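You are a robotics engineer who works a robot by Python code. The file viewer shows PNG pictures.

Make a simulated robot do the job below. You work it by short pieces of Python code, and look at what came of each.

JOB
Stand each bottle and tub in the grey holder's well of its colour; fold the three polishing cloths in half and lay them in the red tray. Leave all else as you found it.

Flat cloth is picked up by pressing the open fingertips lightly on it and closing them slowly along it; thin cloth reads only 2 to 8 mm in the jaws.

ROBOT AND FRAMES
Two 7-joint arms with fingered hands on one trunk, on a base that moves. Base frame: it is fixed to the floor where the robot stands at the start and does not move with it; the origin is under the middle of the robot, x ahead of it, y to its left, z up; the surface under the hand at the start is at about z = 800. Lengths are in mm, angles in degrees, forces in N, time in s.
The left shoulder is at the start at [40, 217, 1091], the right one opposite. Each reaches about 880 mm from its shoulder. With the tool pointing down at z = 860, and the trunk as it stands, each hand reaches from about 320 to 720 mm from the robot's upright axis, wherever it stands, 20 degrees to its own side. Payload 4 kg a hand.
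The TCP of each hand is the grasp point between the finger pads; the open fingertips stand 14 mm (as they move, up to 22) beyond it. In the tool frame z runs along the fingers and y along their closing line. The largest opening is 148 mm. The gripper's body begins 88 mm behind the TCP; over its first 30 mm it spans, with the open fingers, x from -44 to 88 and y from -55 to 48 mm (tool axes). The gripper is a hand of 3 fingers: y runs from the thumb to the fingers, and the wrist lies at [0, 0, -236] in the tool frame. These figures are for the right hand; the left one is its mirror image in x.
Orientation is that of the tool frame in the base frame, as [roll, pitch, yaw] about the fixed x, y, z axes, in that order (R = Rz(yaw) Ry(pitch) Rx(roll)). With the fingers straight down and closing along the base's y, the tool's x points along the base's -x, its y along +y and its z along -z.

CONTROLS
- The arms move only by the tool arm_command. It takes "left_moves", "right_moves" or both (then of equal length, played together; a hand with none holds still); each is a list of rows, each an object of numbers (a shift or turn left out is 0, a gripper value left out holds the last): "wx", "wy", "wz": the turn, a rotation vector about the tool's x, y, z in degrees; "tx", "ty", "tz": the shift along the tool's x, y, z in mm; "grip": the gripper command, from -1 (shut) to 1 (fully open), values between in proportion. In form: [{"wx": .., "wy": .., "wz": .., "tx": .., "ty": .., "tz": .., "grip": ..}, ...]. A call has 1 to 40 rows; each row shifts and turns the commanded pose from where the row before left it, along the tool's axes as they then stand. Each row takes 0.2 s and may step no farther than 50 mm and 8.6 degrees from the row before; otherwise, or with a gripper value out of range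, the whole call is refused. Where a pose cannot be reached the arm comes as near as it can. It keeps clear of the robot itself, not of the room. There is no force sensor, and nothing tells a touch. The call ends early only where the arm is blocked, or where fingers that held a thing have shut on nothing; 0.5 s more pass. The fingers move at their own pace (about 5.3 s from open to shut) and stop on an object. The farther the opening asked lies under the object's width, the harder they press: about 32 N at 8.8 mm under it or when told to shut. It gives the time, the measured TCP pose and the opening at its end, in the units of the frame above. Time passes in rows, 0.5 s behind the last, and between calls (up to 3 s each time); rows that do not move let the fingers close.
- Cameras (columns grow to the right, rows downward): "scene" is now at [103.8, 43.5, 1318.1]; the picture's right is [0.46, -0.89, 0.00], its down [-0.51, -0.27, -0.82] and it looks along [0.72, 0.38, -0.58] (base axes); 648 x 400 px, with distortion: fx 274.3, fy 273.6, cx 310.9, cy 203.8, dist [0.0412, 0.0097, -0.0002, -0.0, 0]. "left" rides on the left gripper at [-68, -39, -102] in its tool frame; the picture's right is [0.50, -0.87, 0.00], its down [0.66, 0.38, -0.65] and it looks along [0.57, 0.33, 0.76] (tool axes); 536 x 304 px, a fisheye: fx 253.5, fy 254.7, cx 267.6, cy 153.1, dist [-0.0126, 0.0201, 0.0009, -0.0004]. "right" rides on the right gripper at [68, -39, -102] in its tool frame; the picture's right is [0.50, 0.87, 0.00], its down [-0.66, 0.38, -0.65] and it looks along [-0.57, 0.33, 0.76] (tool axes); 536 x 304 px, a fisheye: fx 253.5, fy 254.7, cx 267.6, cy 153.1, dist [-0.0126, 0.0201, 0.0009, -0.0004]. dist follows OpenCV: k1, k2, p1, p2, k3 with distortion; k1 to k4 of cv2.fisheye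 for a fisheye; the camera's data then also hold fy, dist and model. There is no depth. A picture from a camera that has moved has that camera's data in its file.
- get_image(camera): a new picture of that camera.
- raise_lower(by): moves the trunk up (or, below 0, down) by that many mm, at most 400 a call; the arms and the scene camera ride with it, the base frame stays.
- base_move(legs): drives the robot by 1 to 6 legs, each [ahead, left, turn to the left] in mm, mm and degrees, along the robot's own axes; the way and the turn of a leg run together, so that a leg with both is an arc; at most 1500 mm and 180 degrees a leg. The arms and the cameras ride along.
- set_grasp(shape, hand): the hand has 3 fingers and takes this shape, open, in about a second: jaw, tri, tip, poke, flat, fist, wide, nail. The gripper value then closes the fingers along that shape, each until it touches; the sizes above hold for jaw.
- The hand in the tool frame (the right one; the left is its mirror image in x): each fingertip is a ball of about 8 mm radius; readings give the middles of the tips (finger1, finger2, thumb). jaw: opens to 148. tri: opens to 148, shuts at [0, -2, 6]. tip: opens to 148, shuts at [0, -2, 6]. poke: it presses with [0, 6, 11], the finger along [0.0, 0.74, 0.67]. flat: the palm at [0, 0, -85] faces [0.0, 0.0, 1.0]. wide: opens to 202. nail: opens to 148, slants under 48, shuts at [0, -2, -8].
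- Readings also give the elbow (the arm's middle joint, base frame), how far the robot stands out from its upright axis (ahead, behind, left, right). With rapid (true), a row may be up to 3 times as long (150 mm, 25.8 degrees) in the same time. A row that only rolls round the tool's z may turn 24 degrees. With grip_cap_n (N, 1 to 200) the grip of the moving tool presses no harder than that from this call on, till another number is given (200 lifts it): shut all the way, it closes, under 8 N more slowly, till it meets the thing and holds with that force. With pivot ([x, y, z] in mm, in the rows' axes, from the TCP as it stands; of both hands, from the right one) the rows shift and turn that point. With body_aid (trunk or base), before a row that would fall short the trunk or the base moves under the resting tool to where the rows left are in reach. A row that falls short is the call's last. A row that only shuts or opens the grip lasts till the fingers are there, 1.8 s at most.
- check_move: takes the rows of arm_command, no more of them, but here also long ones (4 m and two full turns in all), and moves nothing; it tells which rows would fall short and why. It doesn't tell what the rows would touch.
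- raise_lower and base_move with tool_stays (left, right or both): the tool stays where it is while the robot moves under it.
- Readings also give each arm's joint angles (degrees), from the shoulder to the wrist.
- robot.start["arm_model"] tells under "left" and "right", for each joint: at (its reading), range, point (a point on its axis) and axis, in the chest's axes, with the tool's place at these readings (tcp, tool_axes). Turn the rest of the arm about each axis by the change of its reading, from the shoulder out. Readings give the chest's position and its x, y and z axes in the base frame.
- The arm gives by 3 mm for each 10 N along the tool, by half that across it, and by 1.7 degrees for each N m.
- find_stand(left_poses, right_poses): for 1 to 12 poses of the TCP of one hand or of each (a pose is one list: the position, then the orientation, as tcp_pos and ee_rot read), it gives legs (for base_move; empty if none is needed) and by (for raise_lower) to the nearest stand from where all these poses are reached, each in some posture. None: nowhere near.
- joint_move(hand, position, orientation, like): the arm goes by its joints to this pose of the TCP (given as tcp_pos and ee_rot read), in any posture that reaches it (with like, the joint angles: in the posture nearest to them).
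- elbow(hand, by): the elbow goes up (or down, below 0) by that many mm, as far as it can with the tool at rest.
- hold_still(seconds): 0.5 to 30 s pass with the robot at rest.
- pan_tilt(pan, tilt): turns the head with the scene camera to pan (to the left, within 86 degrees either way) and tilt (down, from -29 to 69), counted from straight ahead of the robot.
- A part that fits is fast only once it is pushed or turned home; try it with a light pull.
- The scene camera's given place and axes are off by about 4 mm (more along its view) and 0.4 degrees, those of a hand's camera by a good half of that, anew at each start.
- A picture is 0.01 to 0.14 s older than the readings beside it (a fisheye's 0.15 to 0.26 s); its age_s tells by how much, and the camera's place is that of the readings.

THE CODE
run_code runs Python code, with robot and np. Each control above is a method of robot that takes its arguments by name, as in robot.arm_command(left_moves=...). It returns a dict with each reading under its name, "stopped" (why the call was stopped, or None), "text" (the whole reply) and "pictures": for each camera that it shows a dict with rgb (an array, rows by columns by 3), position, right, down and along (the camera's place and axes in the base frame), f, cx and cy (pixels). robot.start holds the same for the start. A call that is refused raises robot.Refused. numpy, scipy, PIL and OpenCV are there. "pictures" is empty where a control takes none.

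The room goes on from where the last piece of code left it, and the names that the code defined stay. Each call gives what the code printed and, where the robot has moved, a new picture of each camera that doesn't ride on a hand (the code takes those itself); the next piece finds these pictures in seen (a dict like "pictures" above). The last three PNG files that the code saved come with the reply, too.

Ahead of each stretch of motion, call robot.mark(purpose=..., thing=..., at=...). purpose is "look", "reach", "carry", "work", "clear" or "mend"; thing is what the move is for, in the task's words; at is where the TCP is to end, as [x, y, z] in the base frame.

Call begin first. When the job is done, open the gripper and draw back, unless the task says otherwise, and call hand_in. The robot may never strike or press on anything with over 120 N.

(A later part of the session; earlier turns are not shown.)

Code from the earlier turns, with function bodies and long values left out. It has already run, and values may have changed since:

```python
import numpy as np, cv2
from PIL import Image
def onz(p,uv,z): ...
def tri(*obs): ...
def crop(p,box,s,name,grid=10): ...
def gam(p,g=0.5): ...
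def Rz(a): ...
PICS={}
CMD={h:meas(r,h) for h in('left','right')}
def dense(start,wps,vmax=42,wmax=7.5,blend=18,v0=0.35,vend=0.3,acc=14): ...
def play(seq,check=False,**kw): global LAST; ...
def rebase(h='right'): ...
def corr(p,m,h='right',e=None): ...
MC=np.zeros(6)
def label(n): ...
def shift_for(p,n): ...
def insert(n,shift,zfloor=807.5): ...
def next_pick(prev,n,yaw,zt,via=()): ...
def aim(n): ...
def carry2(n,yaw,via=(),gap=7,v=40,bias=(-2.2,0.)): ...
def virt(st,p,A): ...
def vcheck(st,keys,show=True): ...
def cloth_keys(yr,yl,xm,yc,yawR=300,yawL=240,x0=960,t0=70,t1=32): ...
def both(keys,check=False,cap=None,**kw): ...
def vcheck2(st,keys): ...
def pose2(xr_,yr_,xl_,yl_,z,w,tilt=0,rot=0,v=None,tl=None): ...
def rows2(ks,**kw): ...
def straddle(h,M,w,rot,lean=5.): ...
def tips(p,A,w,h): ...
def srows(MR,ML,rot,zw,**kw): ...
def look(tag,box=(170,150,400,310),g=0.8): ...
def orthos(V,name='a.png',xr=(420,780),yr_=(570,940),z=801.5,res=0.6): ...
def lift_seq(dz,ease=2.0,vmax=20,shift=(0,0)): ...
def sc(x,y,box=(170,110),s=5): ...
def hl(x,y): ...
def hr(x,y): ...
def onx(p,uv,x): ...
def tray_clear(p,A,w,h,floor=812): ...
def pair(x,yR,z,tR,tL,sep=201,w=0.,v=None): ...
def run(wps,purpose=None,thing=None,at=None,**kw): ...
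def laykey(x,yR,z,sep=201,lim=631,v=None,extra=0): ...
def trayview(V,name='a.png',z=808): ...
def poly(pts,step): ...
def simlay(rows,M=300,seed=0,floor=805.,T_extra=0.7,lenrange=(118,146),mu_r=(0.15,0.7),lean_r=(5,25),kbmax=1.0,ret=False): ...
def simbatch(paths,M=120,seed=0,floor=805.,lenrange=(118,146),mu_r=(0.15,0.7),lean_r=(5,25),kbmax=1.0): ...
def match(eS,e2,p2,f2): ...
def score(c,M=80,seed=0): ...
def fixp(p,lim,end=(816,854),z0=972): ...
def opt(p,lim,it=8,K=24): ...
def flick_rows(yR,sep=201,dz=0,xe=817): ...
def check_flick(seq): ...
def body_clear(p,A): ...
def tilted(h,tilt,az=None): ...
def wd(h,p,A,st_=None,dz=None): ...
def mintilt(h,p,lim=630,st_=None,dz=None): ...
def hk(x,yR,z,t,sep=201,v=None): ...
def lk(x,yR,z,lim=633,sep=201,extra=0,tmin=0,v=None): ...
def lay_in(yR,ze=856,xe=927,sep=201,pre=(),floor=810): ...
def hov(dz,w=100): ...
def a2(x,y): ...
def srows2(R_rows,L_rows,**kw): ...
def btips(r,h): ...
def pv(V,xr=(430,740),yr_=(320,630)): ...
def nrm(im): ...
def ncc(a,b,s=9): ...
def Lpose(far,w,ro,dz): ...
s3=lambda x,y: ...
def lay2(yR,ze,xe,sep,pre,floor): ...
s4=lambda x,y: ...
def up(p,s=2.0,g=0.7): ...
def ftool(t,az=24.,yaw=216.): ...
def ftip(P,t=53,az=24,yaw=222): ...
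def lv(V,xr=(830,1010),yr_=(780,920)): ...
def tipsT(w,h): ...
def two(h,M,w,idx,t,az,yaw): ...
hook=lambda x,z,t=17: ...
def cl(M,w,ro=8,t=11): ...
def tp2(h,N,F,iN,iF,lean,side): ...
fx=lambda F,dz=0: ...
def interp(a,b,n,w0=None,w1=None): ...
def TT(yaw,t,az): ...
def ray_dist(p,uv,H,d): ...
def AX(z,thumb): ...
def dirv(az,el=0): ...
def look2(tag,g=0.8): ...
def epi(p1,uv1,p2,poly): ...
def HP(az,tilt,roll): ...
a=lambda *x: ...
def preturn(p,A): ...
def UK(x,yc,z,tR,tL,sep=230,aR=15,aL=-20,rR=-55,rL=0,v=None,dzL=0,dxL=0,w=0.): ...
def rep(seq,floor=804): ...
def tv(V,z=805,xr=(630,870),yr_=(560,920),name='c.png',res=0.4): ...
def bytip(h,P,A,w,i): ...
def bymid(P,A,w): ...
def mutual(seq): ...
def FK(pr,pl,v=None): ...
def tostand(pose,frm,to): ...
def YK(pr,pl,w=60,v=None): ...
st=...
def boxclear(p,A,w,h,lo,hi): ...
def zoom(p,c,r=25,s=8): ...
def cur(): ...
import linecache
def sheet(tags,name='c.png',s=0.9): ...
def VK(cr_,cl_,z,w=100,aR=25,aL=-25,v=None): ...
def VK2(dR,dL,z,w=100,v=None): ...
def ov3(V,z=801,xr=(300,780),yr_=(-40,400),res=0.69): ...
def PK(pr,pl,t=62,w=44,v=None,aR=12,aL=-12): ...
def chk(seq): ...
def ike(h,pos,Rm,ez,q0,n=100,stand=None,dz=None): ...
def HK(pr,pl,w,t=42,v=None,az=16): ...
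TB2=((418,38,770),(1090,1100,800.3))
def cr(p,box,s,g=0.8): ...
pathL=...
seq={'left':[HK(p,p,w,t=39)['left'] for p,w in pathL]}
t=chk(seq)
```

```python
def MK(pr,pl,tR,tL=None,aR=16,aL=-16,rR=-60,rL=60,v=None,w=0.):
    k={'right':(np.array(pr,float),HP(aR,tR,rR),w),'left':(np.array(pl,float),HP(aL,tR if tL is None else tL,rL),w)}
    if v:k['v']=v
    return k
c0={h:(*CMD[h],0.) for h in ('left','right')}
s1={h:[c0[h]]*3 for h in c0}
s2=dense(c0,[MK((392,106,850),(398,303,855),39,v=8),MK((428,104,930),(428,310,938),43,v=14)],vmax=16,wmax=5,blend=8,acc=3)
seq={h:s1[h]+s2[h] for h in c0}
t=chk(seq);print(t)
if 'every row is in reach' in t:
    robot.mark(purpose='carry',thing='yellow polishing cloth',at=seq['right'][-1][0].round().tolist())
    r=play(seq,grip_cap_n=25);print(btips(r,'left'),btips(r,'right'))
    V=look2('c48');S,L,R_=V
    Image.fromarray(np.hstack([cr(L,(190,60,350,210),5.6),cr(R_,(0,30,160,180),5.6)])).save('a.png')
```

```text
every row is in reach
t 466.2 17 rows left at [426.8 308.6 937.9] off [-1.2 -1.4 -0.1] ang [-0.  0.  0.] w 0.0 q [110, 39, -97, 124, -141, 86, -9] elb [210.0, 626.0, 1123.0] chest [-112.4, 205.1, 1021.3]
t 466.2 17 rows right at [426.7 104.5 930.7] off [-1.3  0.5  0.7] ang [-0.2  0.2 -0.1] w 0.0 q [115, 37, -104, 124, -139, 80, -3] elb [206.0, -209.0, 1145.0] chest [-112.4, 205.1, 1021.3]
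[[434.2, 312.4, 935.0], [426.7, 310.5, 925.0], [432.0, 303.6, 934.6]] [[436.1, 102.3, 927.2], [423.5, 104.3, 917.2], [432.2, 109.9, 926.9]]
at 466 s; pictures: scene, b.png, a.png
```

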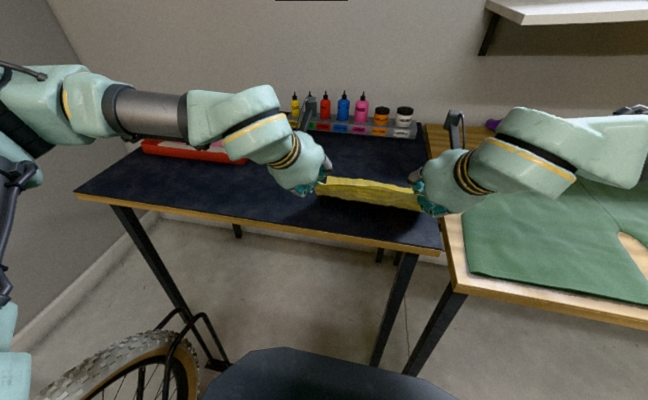

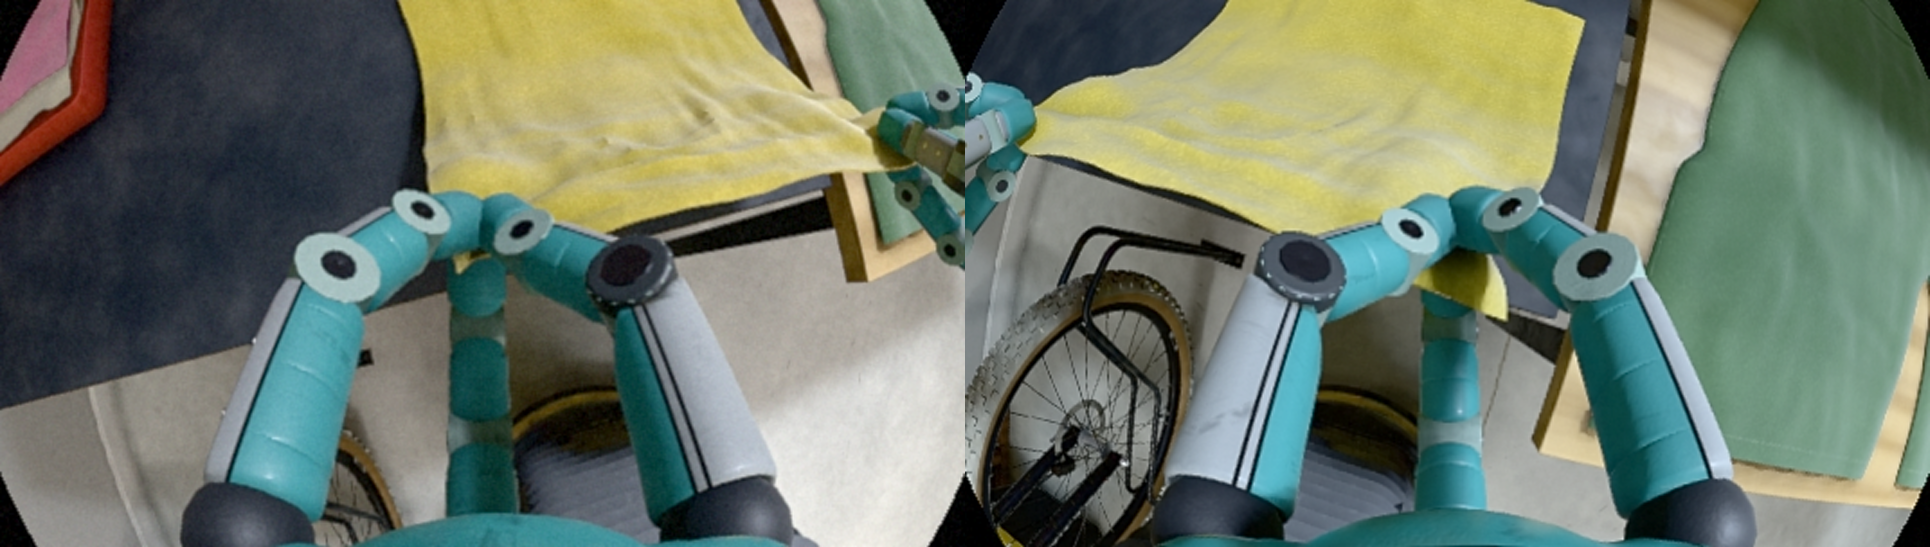

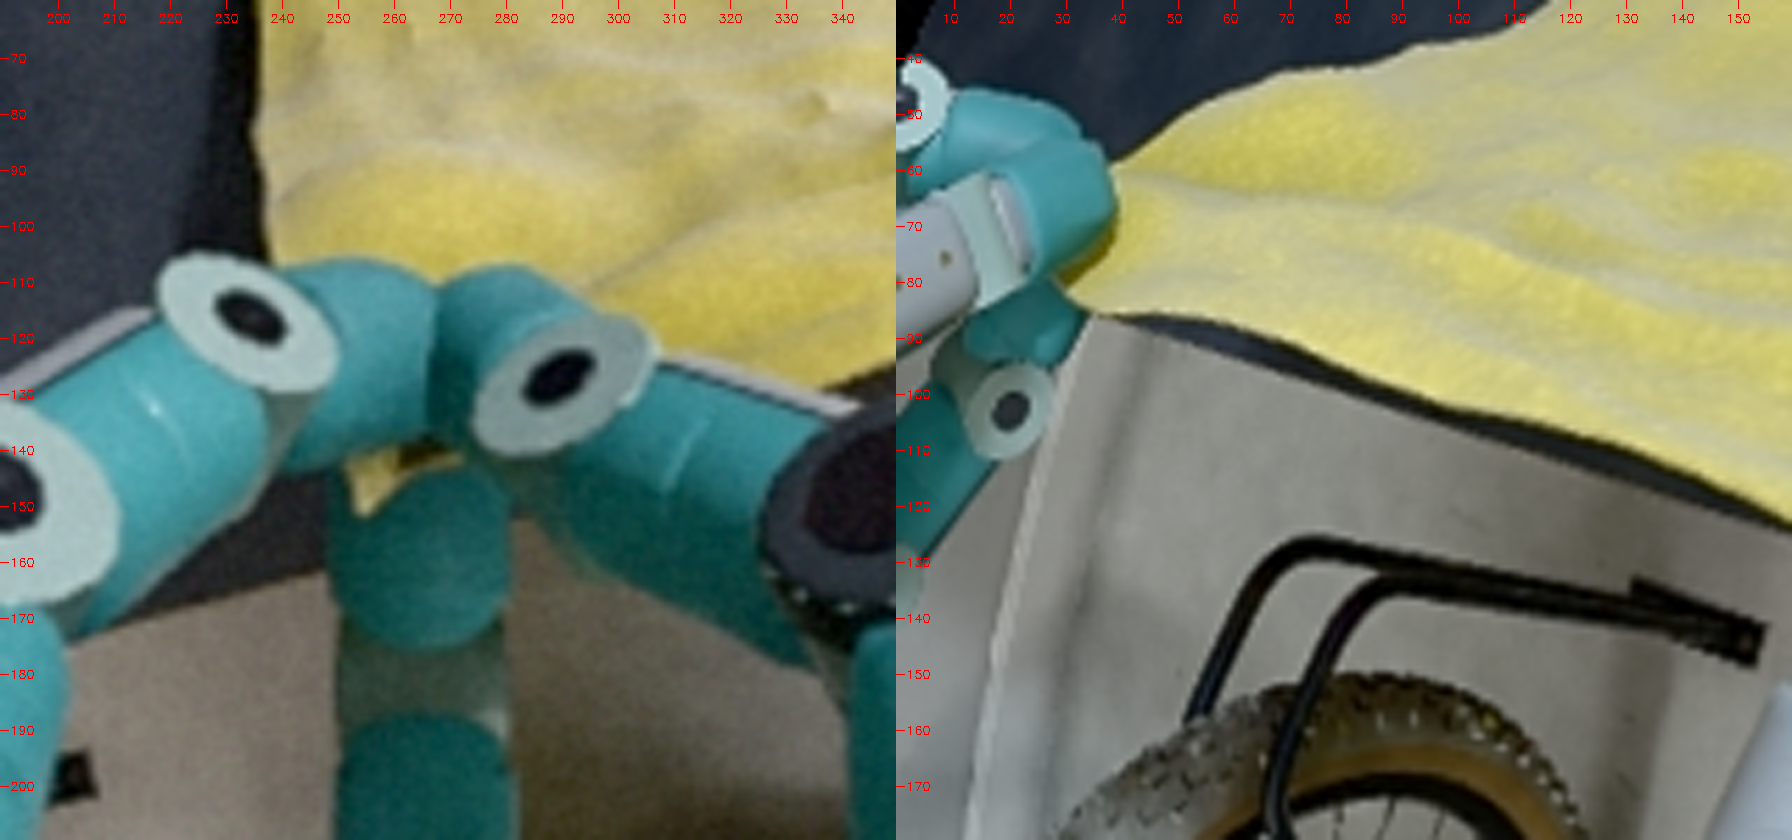

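```python
ST3=(167.,331.,15.3)
def LK(x,yc,z,t,sep=206,dxL=0,dzL=8,aR=15,aL=-10,rR=-57,rL=57,v=None,w=0.,tL=None):
    return MK((x,yc-sep/2,z),(x+dxL,yc+sep/2,z+dzL),t,tL,aR,aL,rR,rL,v,w)
PRE=LK(672,732,1108,56)
k3={h:tostand(PRE[h],ST3,st) for h in PRE};print({h:k3[h][0].round() for h in k3})
c0=cur()
wps=[MK((478,106,1010),(478,312,1018),48,v=18),MK((495,140,1092),(497,346,1100),53,v=18),dict(k3,v=22)]
seq=dense(c0,wps,vmax=22,wmax=5,blend=18,acc=2.5)
print([round(float(np.linalg.norm(a_[0]-b_[0]))) for a_,b_ in zip(seq['left'],seq['right'])])
t=chk(seq);print(len(seq['left']),t)
# the later lay-in poses, seen from the present stand
lay=[LK(672,732,1060,56),LK(705,732,1035,56),LK(815,732,915,54),LK(783,732,912,48),LK(745,732,890,43),LK(735,732,860,40)]
s3=dense({h:seq[h][-1] for h in seq},[{h:tostand(k[h],ST3,st) for h in k} for k in lay],vmax=45,wmax=8,blend=0,acc=45)
s0=dense(c0,wps,vmax=45,wmax=8,blend=10,acc=45)
print(chk({h:s0[h]+s3[h] for h in s0}))
```

```text
{'right': array([ 448.,  359., 1108.]), 'left': array([ 503.,  557., 1116.])}
[206, 206, 206, 206, 206, 206, 206, 206, 206, 206, 206, 206, 206, 205, 205, 205, 204, 204, 204, 205, 205, 205, 205, 205, 206, 206, 206, 206]
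28 every row is in reach
every row is in reach
at 466 s; pictures: scene
```

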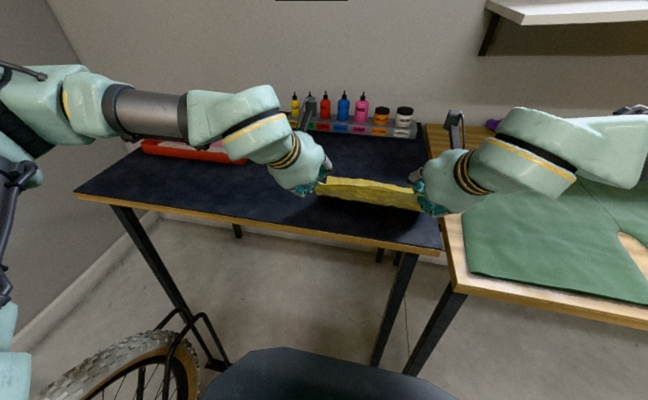

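```python
robot.mark(purpose='carry',thing='yellow polishing cloth',at=k3['right'][0].round().tolist())
r=play(seq);print(btips(r,'left'),btips(r,'right'),r['stands out'])
V=look2('c49');S,L,R_=V
Image.fromarray(np.hstack([cr(L,(190,60,350,210),5.6),cr(R_,(190,60,350,210),5.6)])).save('c.png')
```

```text
t 473.0 28 rows left at [ 501.2  555.3 1116.2] off [-1.9 -1.6  0.2] ang [ 0.2 -0.2  0.2] w 0.0 q [118, 62, -86, 89, -102, 73, -73] elb [96.0, 731.0, 1114.0] chest [-112.7, 207.6, 1020.2]
t 473.0 28 rows right at [ 446.3  358.7 1109.5] off [-1.4  0.2  1.5] ang [-0.1 -0.3  0.1] w 0.0 q [132, -10, -100, 79, -132, 97, 5] elb [190.0, 84.0, 1254.0] chest [-112.7, 207.6, 1020.2]
[[510.6, 556.7, 1114.1], [503.8, 555.6, 1103.4], [506.3, 548.1, 1113.6]] [[454.2, 351.8, 1107.4], [447.1, 360.3, 1096.9], [452.6, 362.0, 1107.9]] [640.0, 280.0, 600.0, 280.0]
at 473 s; pictures: scene, b.png, a.png, c.png
```

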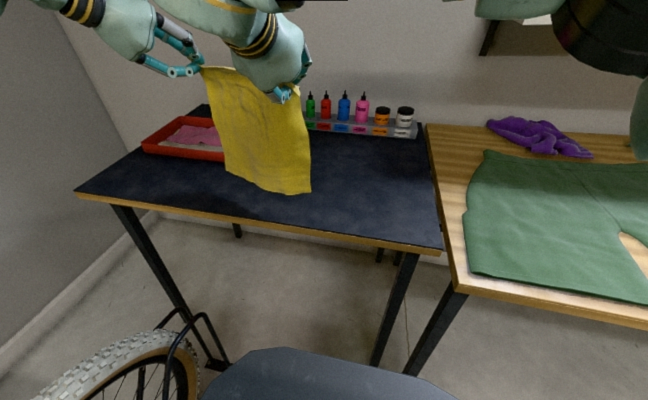

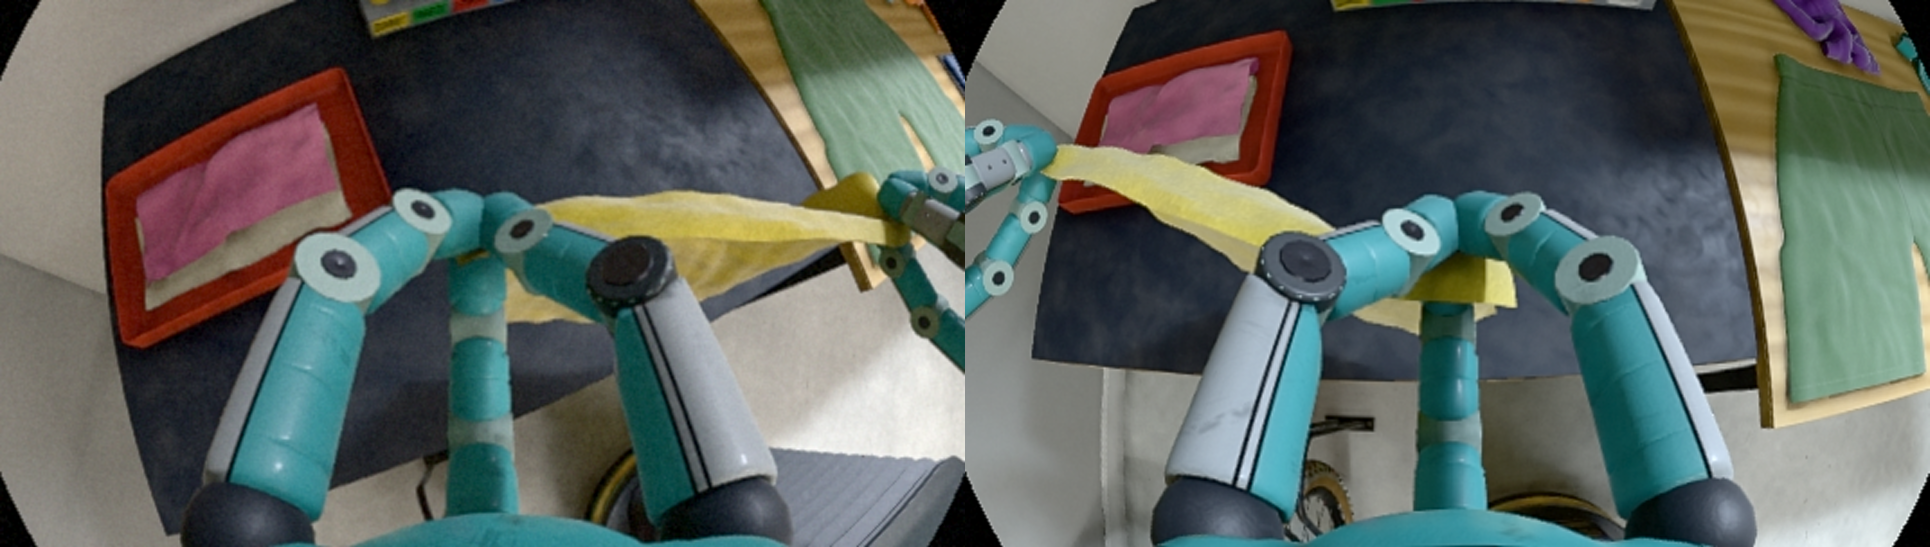

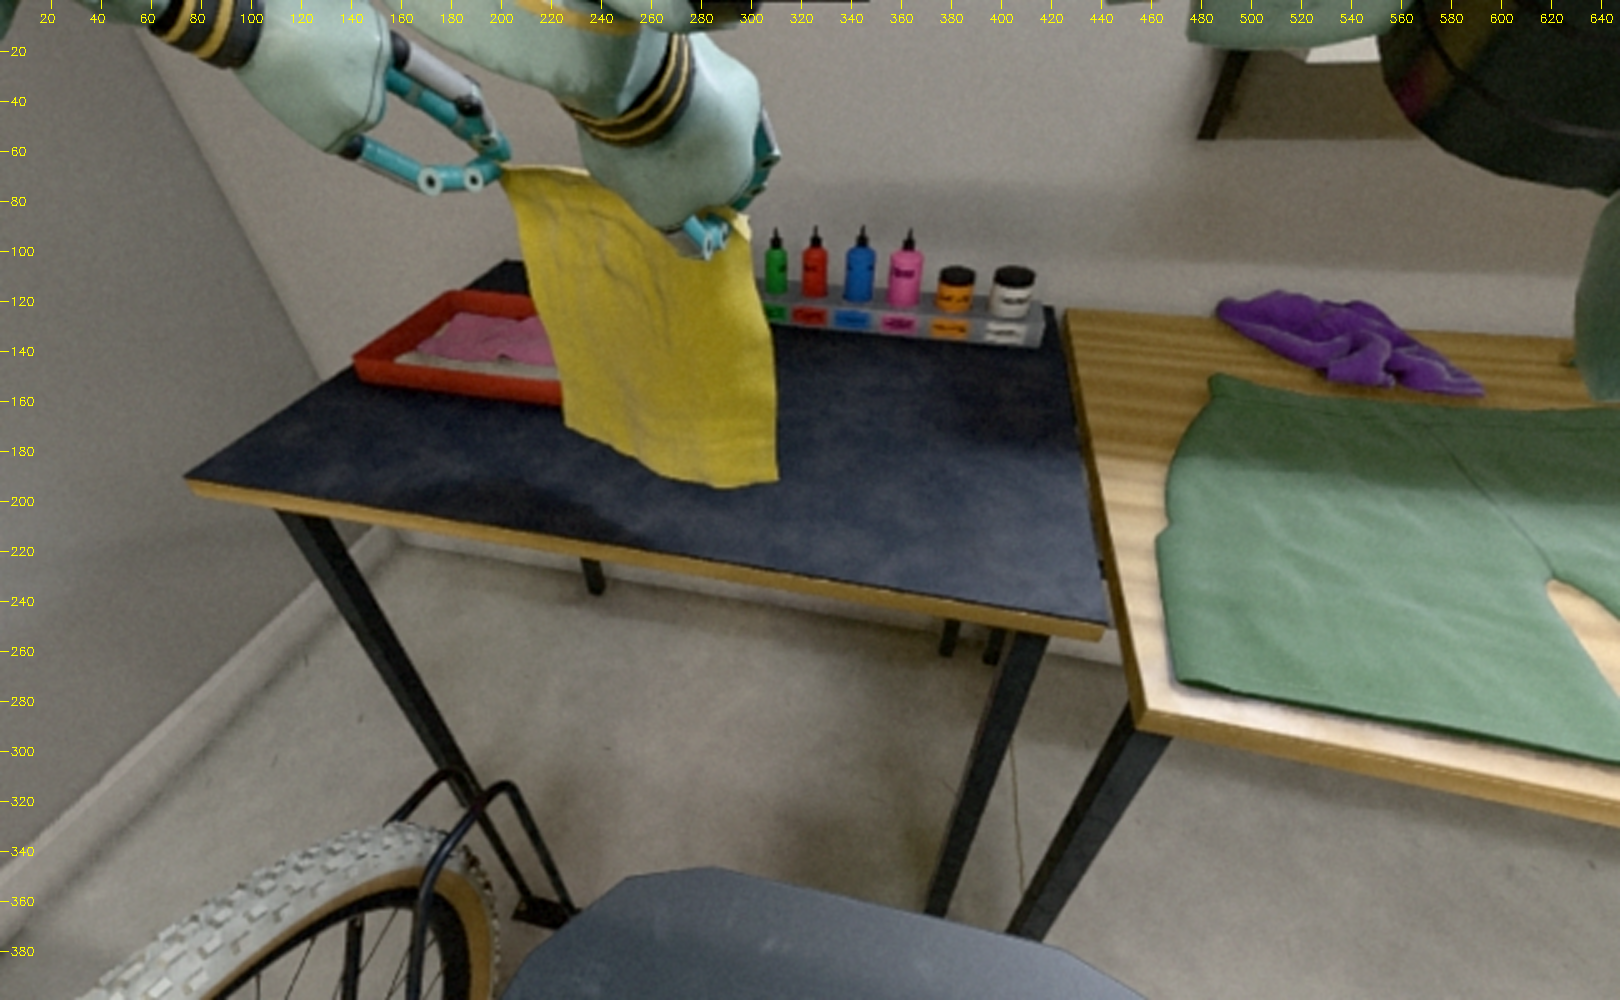

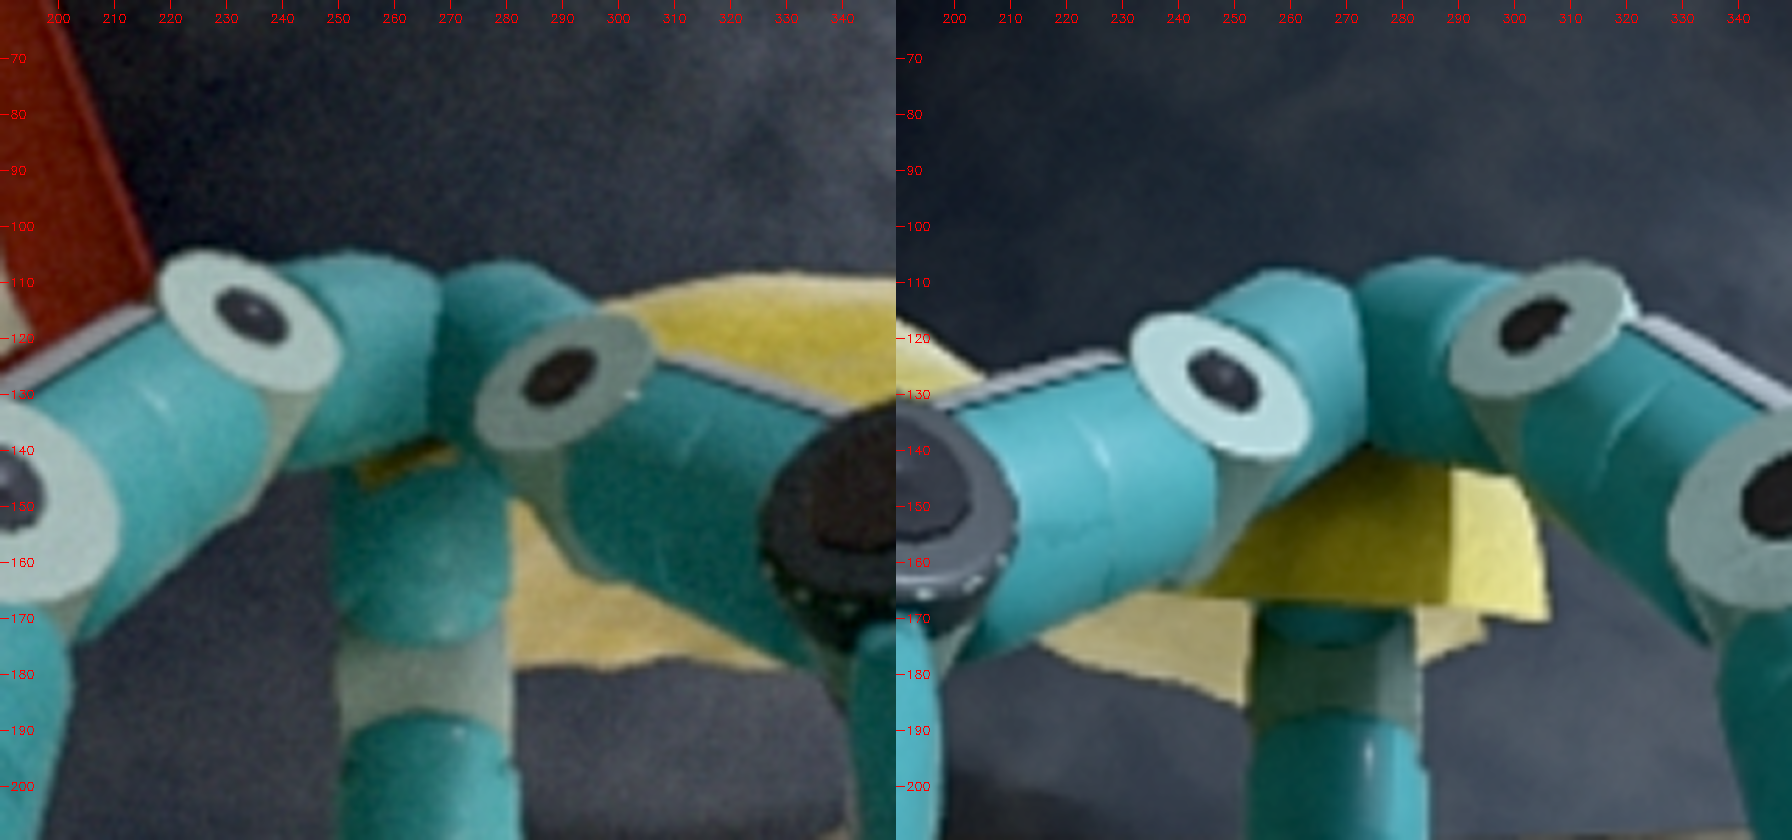

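```python
Rc=corr(R_,MC)
print('free right',tri((S,np.array([310.7,191.6])),(Rc,np.array([295.,173.5]))))
hemL=[(270,179),(281,179),(300,179),(312,177),(330,179),(360,176),(392,164)]
hemR=[(200,163),(215,175),(230,180),(252,186),(283,178),(295,174)]
for uv in ((226,170.5),(240,176),(255,183),(270,191),(285,194.5),(300,193)): print(epi(S,uv,L,hemL),epi(S,uv,Rc,hemR))
d=Rz(-(st[2]+ST3[2])/2)@np.array([ST3[0]-st[0],ST3[1]-st[1],0]);print(d,ST3[2]-st[2])
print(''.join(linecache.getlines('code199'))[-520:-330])
```

```text
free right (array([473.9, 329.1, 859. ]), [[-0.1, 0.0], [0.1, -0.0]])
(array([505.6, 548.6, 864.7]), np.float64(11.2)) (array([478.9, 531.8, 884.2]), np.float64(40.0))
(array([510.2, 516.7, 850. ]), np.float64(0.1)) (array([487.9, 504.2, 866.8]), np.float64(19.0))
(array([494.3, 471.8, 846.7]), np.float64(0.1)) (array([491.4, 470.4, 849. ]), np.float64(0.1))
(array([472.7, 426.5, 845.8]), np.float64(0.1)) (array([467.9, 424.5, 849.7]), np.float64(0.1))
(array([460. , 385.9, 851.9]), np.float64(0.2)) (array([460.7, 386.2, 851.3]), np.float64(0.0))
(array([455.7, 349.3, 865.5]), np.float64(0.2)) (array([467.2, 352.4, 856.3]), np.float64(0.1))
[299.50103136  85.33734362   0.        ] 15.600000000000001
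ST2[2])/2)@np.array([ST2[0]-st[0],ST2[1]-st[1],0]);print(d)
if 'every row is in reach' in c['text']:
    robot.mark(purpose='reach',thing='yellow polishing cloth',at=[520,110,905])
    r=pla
at 473 s; pictures: none, as the robot has not moved
```

```python
robot.mark(purpose='carry',thing='yellow polishing cloth',at=[672,629,1108])
LAST=robot.base_move(legs=[[289,84,15.4]]);rebase('left');rebase('right');st=tuple(LAST['robot x, y, heading']);DZ=LAST['chest position'][2]-1090
print(LAST['stopped'],st,LAST['left_tcp_pos'],LAST['right_tcp_pos'],LAST['left_grip_width'],LAST['right_grip_width'])
V=look2('c50');S,L,R_=V
crop(gam(S,0.8),(185,45,345,220),7,'a.png',10)
Image.fromarray(np.vstack([cr(L,(150,60,450,220),5,0.7),cr(R_,(60,60,360,220),5,0.9)])).save('c.png')
```

```text
None (155.9, 325.4, 15.1) [660.8, 825.0, 1116.4] [658.7, 620.6, 1109.5] 0.0 0.0
at 476 s; pictures: scene, b.png, a.png, c.png
```

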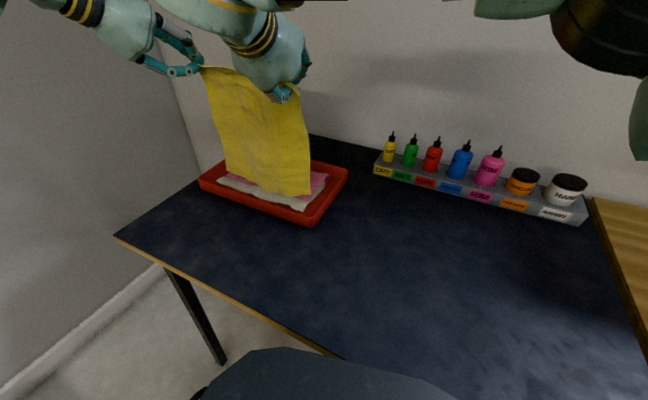

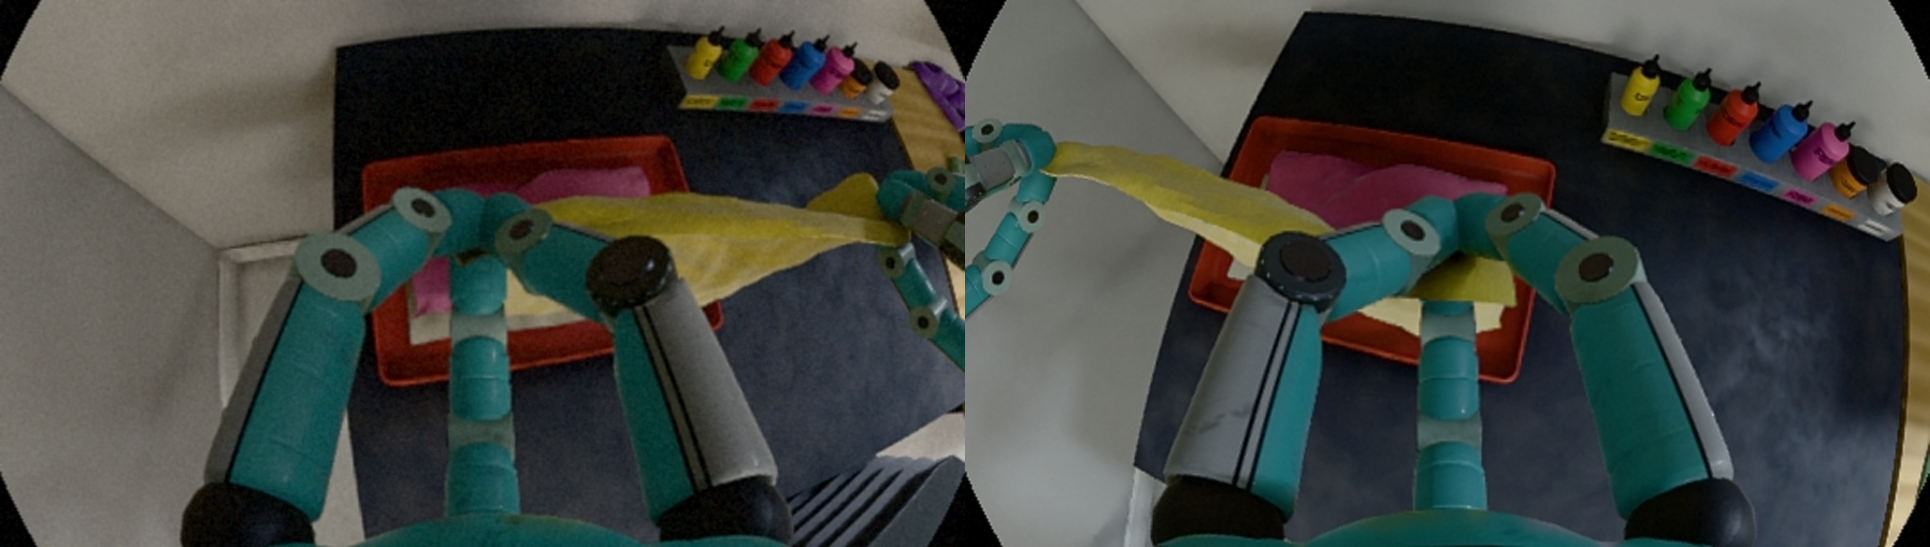

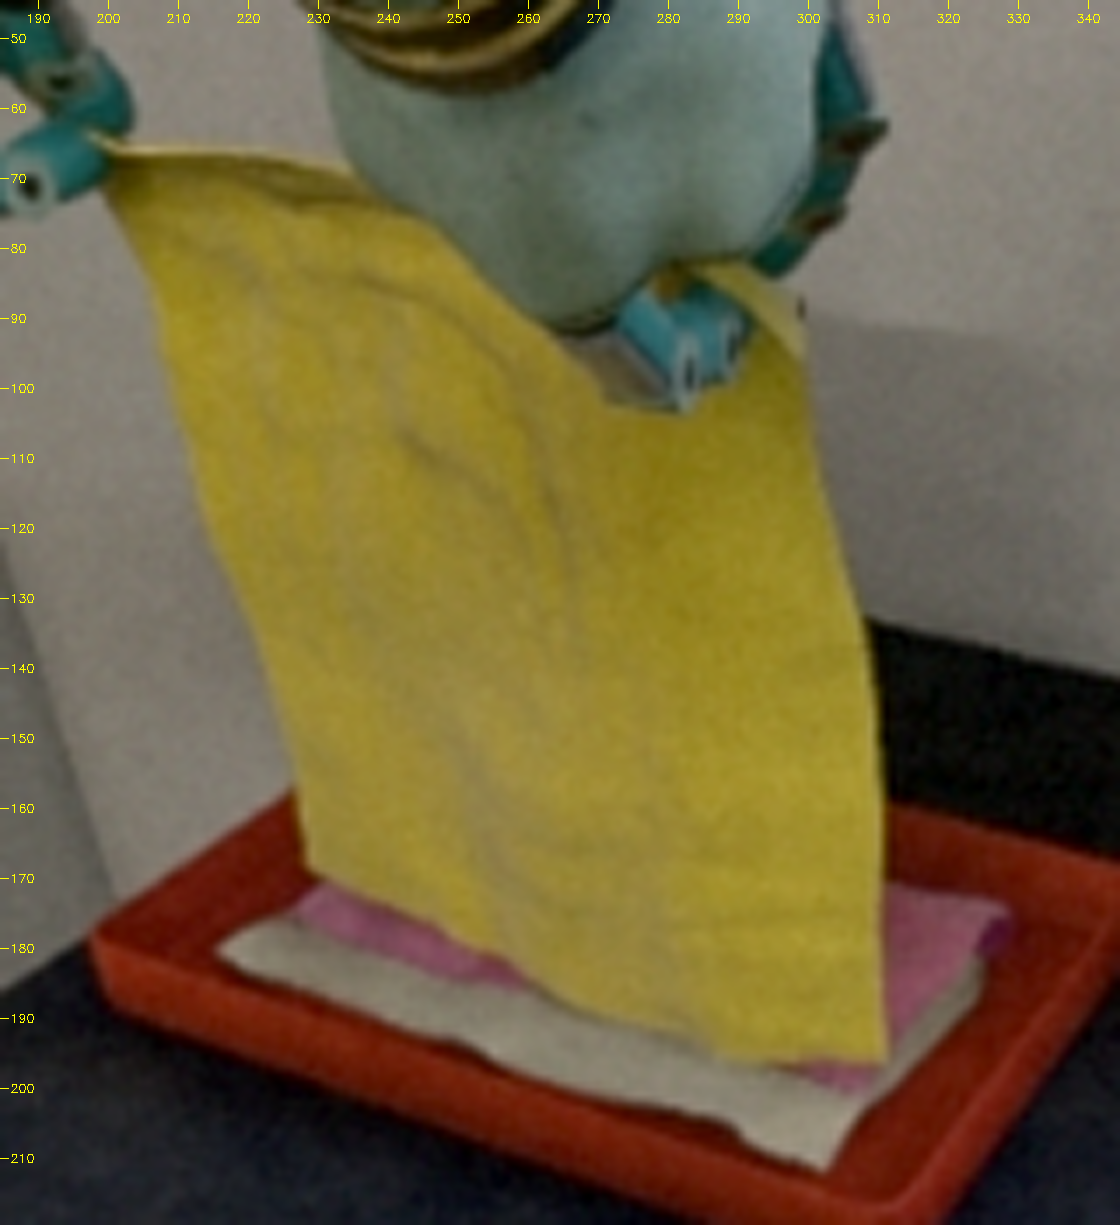

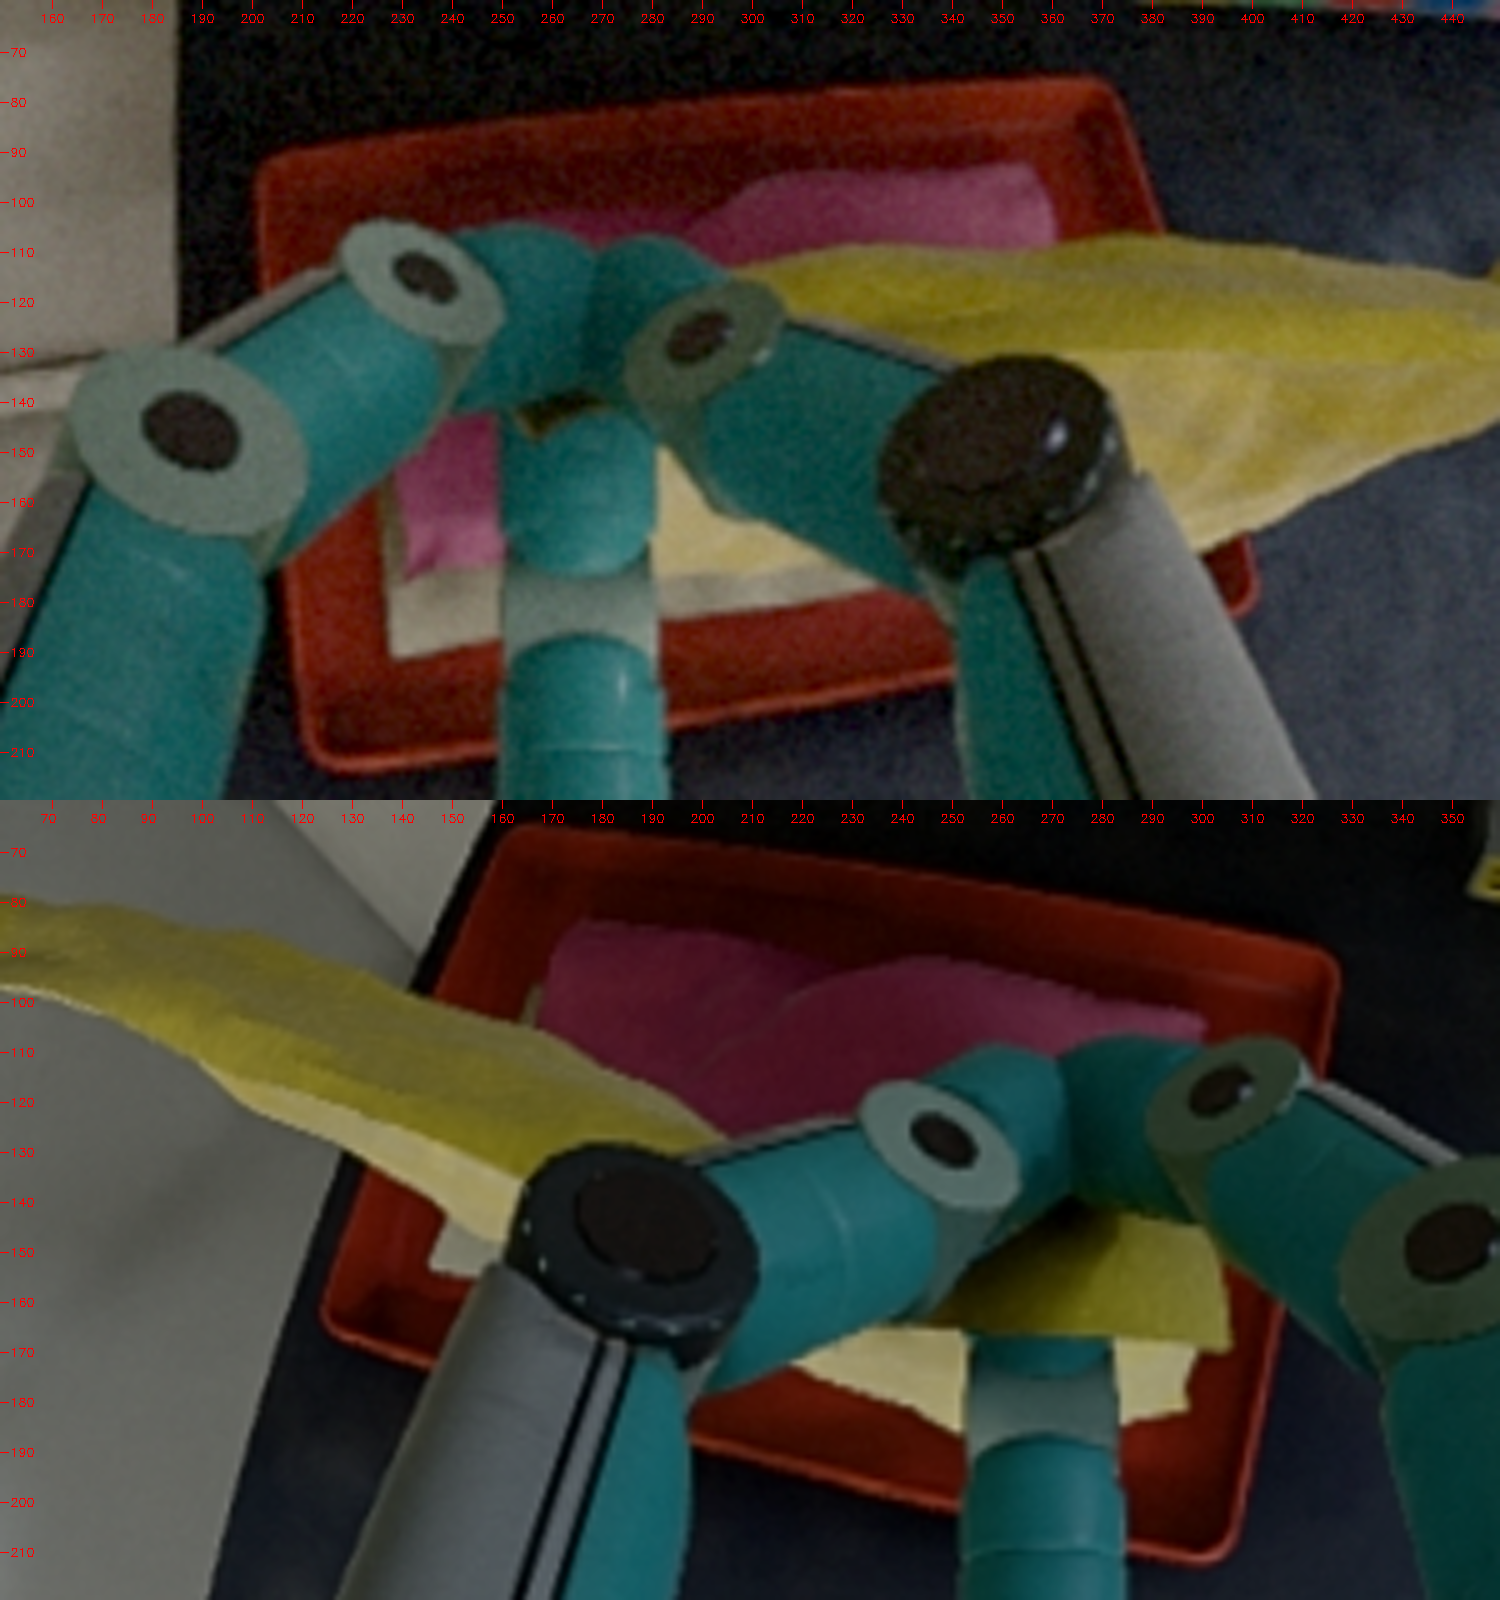

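```python
Rc=corr(R_,MC)
print('free right',tri((S,np.array([311.3,196.3])),(Rc,np.array([297.,182]))))
hemL=[(270,175),(281,175),(300,174),(322,173)]
hemR=[(200,165),(218,173),(232,178),(243,181),(252,186),(284,185),(297,182)]
for uv in ((228.5,168.7),(240,174),(255,181),(268,189),(285,194.5),(298,196.3)): print(epi(S,uv,L,hemL),epi(S,uv,Rc,hemR))
print('free left',tri((S,np.array([228.5,168.7])),(Rc,np.array([158.,147]))))
for n,p,uv in (('NL',L,(213,212)),('FL',L,(201.5,93)),('FR',L,(371,76)),('NR',L,(400,180)),('NL',Rc,(125,164)),('FL',Rc,(160,66)),('FR',Rc,(326,93)),('NR',Rc,(304,211))): print(n,onz(p,np.array(uv,float),834).round())
print('pink nose',tri((L,np.array([356,93.])),(Rc,np.array([300.5,103.]))),tri((S,np.array([328.5,174.5])),(Rc,np.array([300.5,103.]))))
print('pink NL',tri((L,np.array([230.5,175.7])),(S,np.array([227.,175.5]))),'beige NL',tri((L,np.array([228.5,191])),(S,np.array([215.3,180.3])),(Rc,np.array([145.5,153.]))))
tv(V,818)
```

```text
free right (array([681.4, 592.6, 856.1]), [[-0.5, 0.1], [0.7, -0.3]])
(array([674. , 816.8, 866.8]), np.float64(10.0)) (array([643.2, 784.3, 894.2]), np.float64(36.5))
(array([687.2, 795.4, 849.9]), np.float64(0.1)) (array([656.5, 765.6, 877.6]), np.float64(18.8))
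(array([682.4, 746.6, 847.3]), np.float64(0.0)) (array([671.2, 736.9, 857.6]), np.float64(0.1))
(array([687.1, 713.7, 831. ]), np.float64(3.7)) (array([666.3, 697.4, 850.7]), np.float64(0.1))
(array([715.5, 684. , 804.5]), np.float64(20.6)) (array([662.9, 648.7, 854.2]), np.float64(0.2))
(array([739.4, 659.8, 790.4]), np.float64(34.3)) (array([670.4, 619.2, 854.4]), np.float64(0.3))
free left (array([685.3, 829.6, 856.7]), [[-0.3, -0.1], [0.4, -0.1]])
NL [645. 904. 834.]
FL [857. 906. 834.]
FR [859. 570. 834.]
NR [644. 572. 834.]
NL [643. 904. 834.]
FL [853. 909. 834.]
FR [851. 572. 834.]
NR [642. 572. 834.]
pink nose (array([824.2, 613.5, 828. ]), [[0.0, 0.4], [0.1, -0.4]]) (array([827.2, 613.4, 820.6]), [[-0.1, 0.0], [0.1, -0.0]])
pink NL (array([706.9, 868.2, 809.1]), [[1.1, -1.8], [-1.3, 0.4]]) beige NL (array([676.6, 877.9, 811.6]), [[-0.5, 0.9], [-0.3, -0.4], [1.2, -0.3]])
at 476 s; pictures: c.png
```

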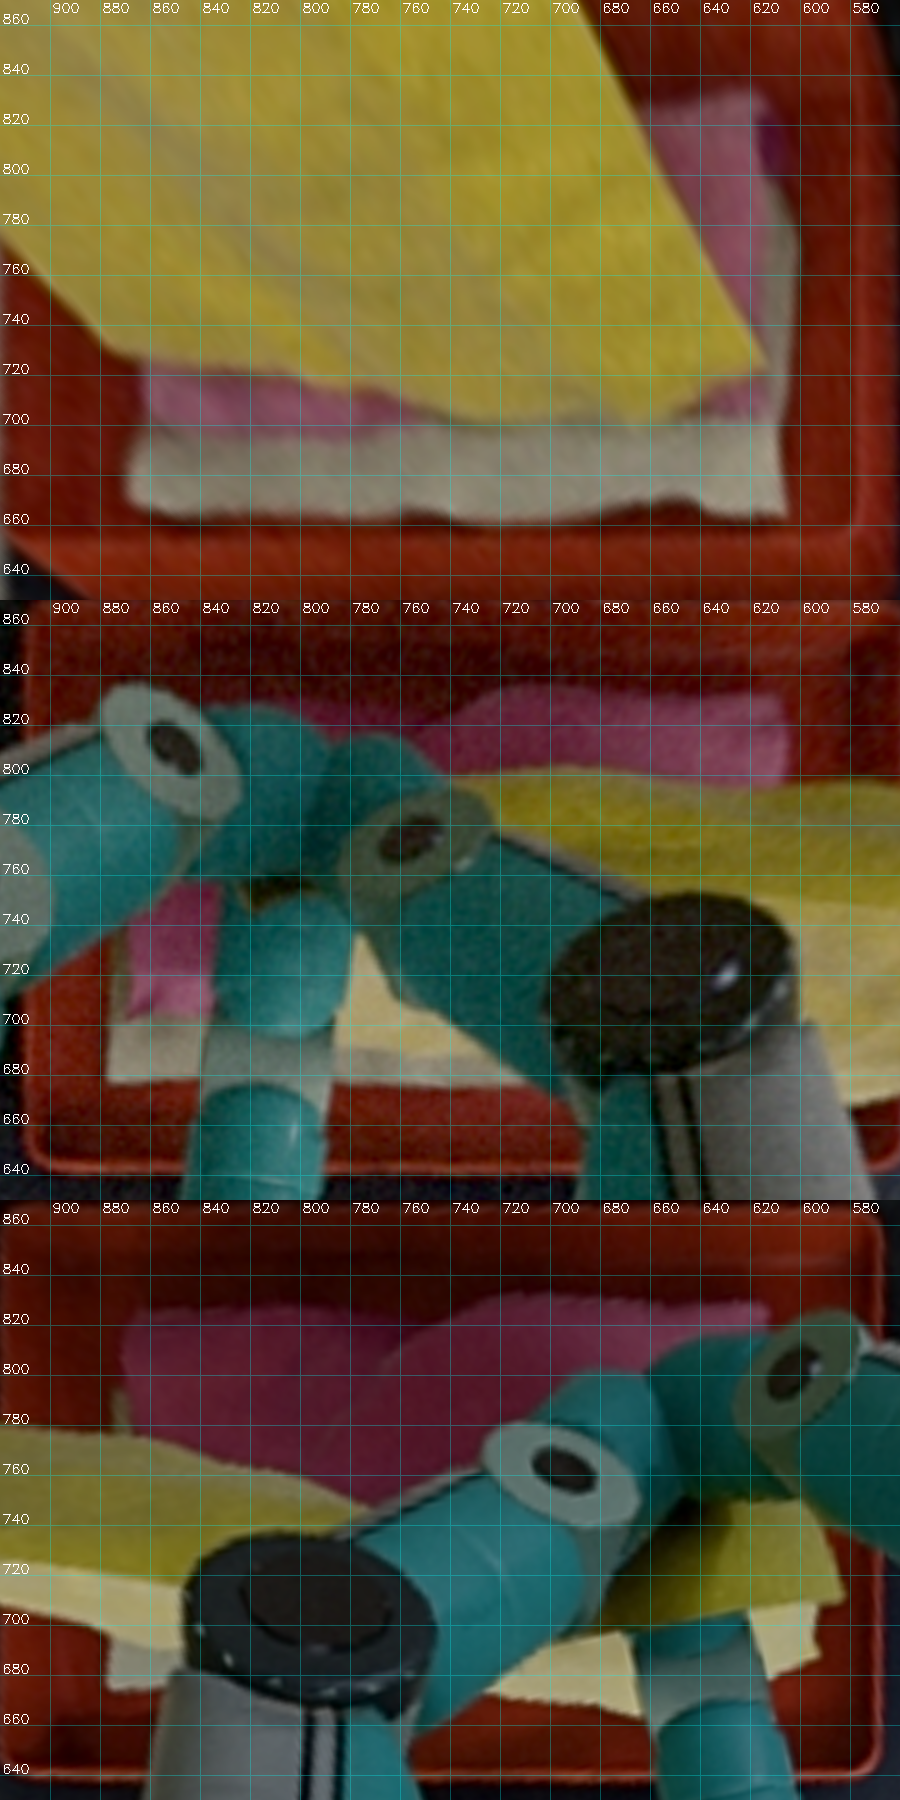

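```python
c0=cur()
kw=dict(sep=205,dxL=0,dzL=7)
wps=[LK(671,753,1086,56,v=12,**kw),LK(678,753,1067,56,v=7,**kw),LK(708,753,1044,56,v=8,**kw),LK(806,753,928,53,v=12,**kw)]
seq=dense(c0,wps,vmax=13,wmax=5,blend=6,acc=2.5);rep(seq)
t=chk(seq);print(t)
if 'every row is in reach' in t:
    robot.mark(purpose='work',thing='yellow polishing cloth',at=wps[-1]['right'][0].tolist())
    r=play(seq);V=look2('c51');S,L,R_=V;tv(V,815)
    crop(gam(S,0.8),(190,115,360,235),8,'a.png',10)
```

```text
clear [80.3, 86.9] reach [594, 606] 28 rows
every row is in reach
t 484.5 28 rows left at [806.7 855.5 934.8] off [ 0.7 -0.  -0.2] ang [-0.3 -0.   0.1] w 0.0 q [94, 46, -84, 60, -94, 54, -86] elb [342.0, 849.0, 1042.0] chest [159.7, 330.0, 1020.2]
t 484.5 28 rows right at [807.4 650.9 927.8] off [ 1.4  0.4 -0.2] ang [ 0.  -0.2 -0. ] w 0.0 q [105, -15, -109, 54, -139, 76, 4] elb [543.0, 331.0, 1103.0] chest [159.7, 330.0, 1020.2]
at 485 s; pictures: scene, b.png, c.png, a.png
```

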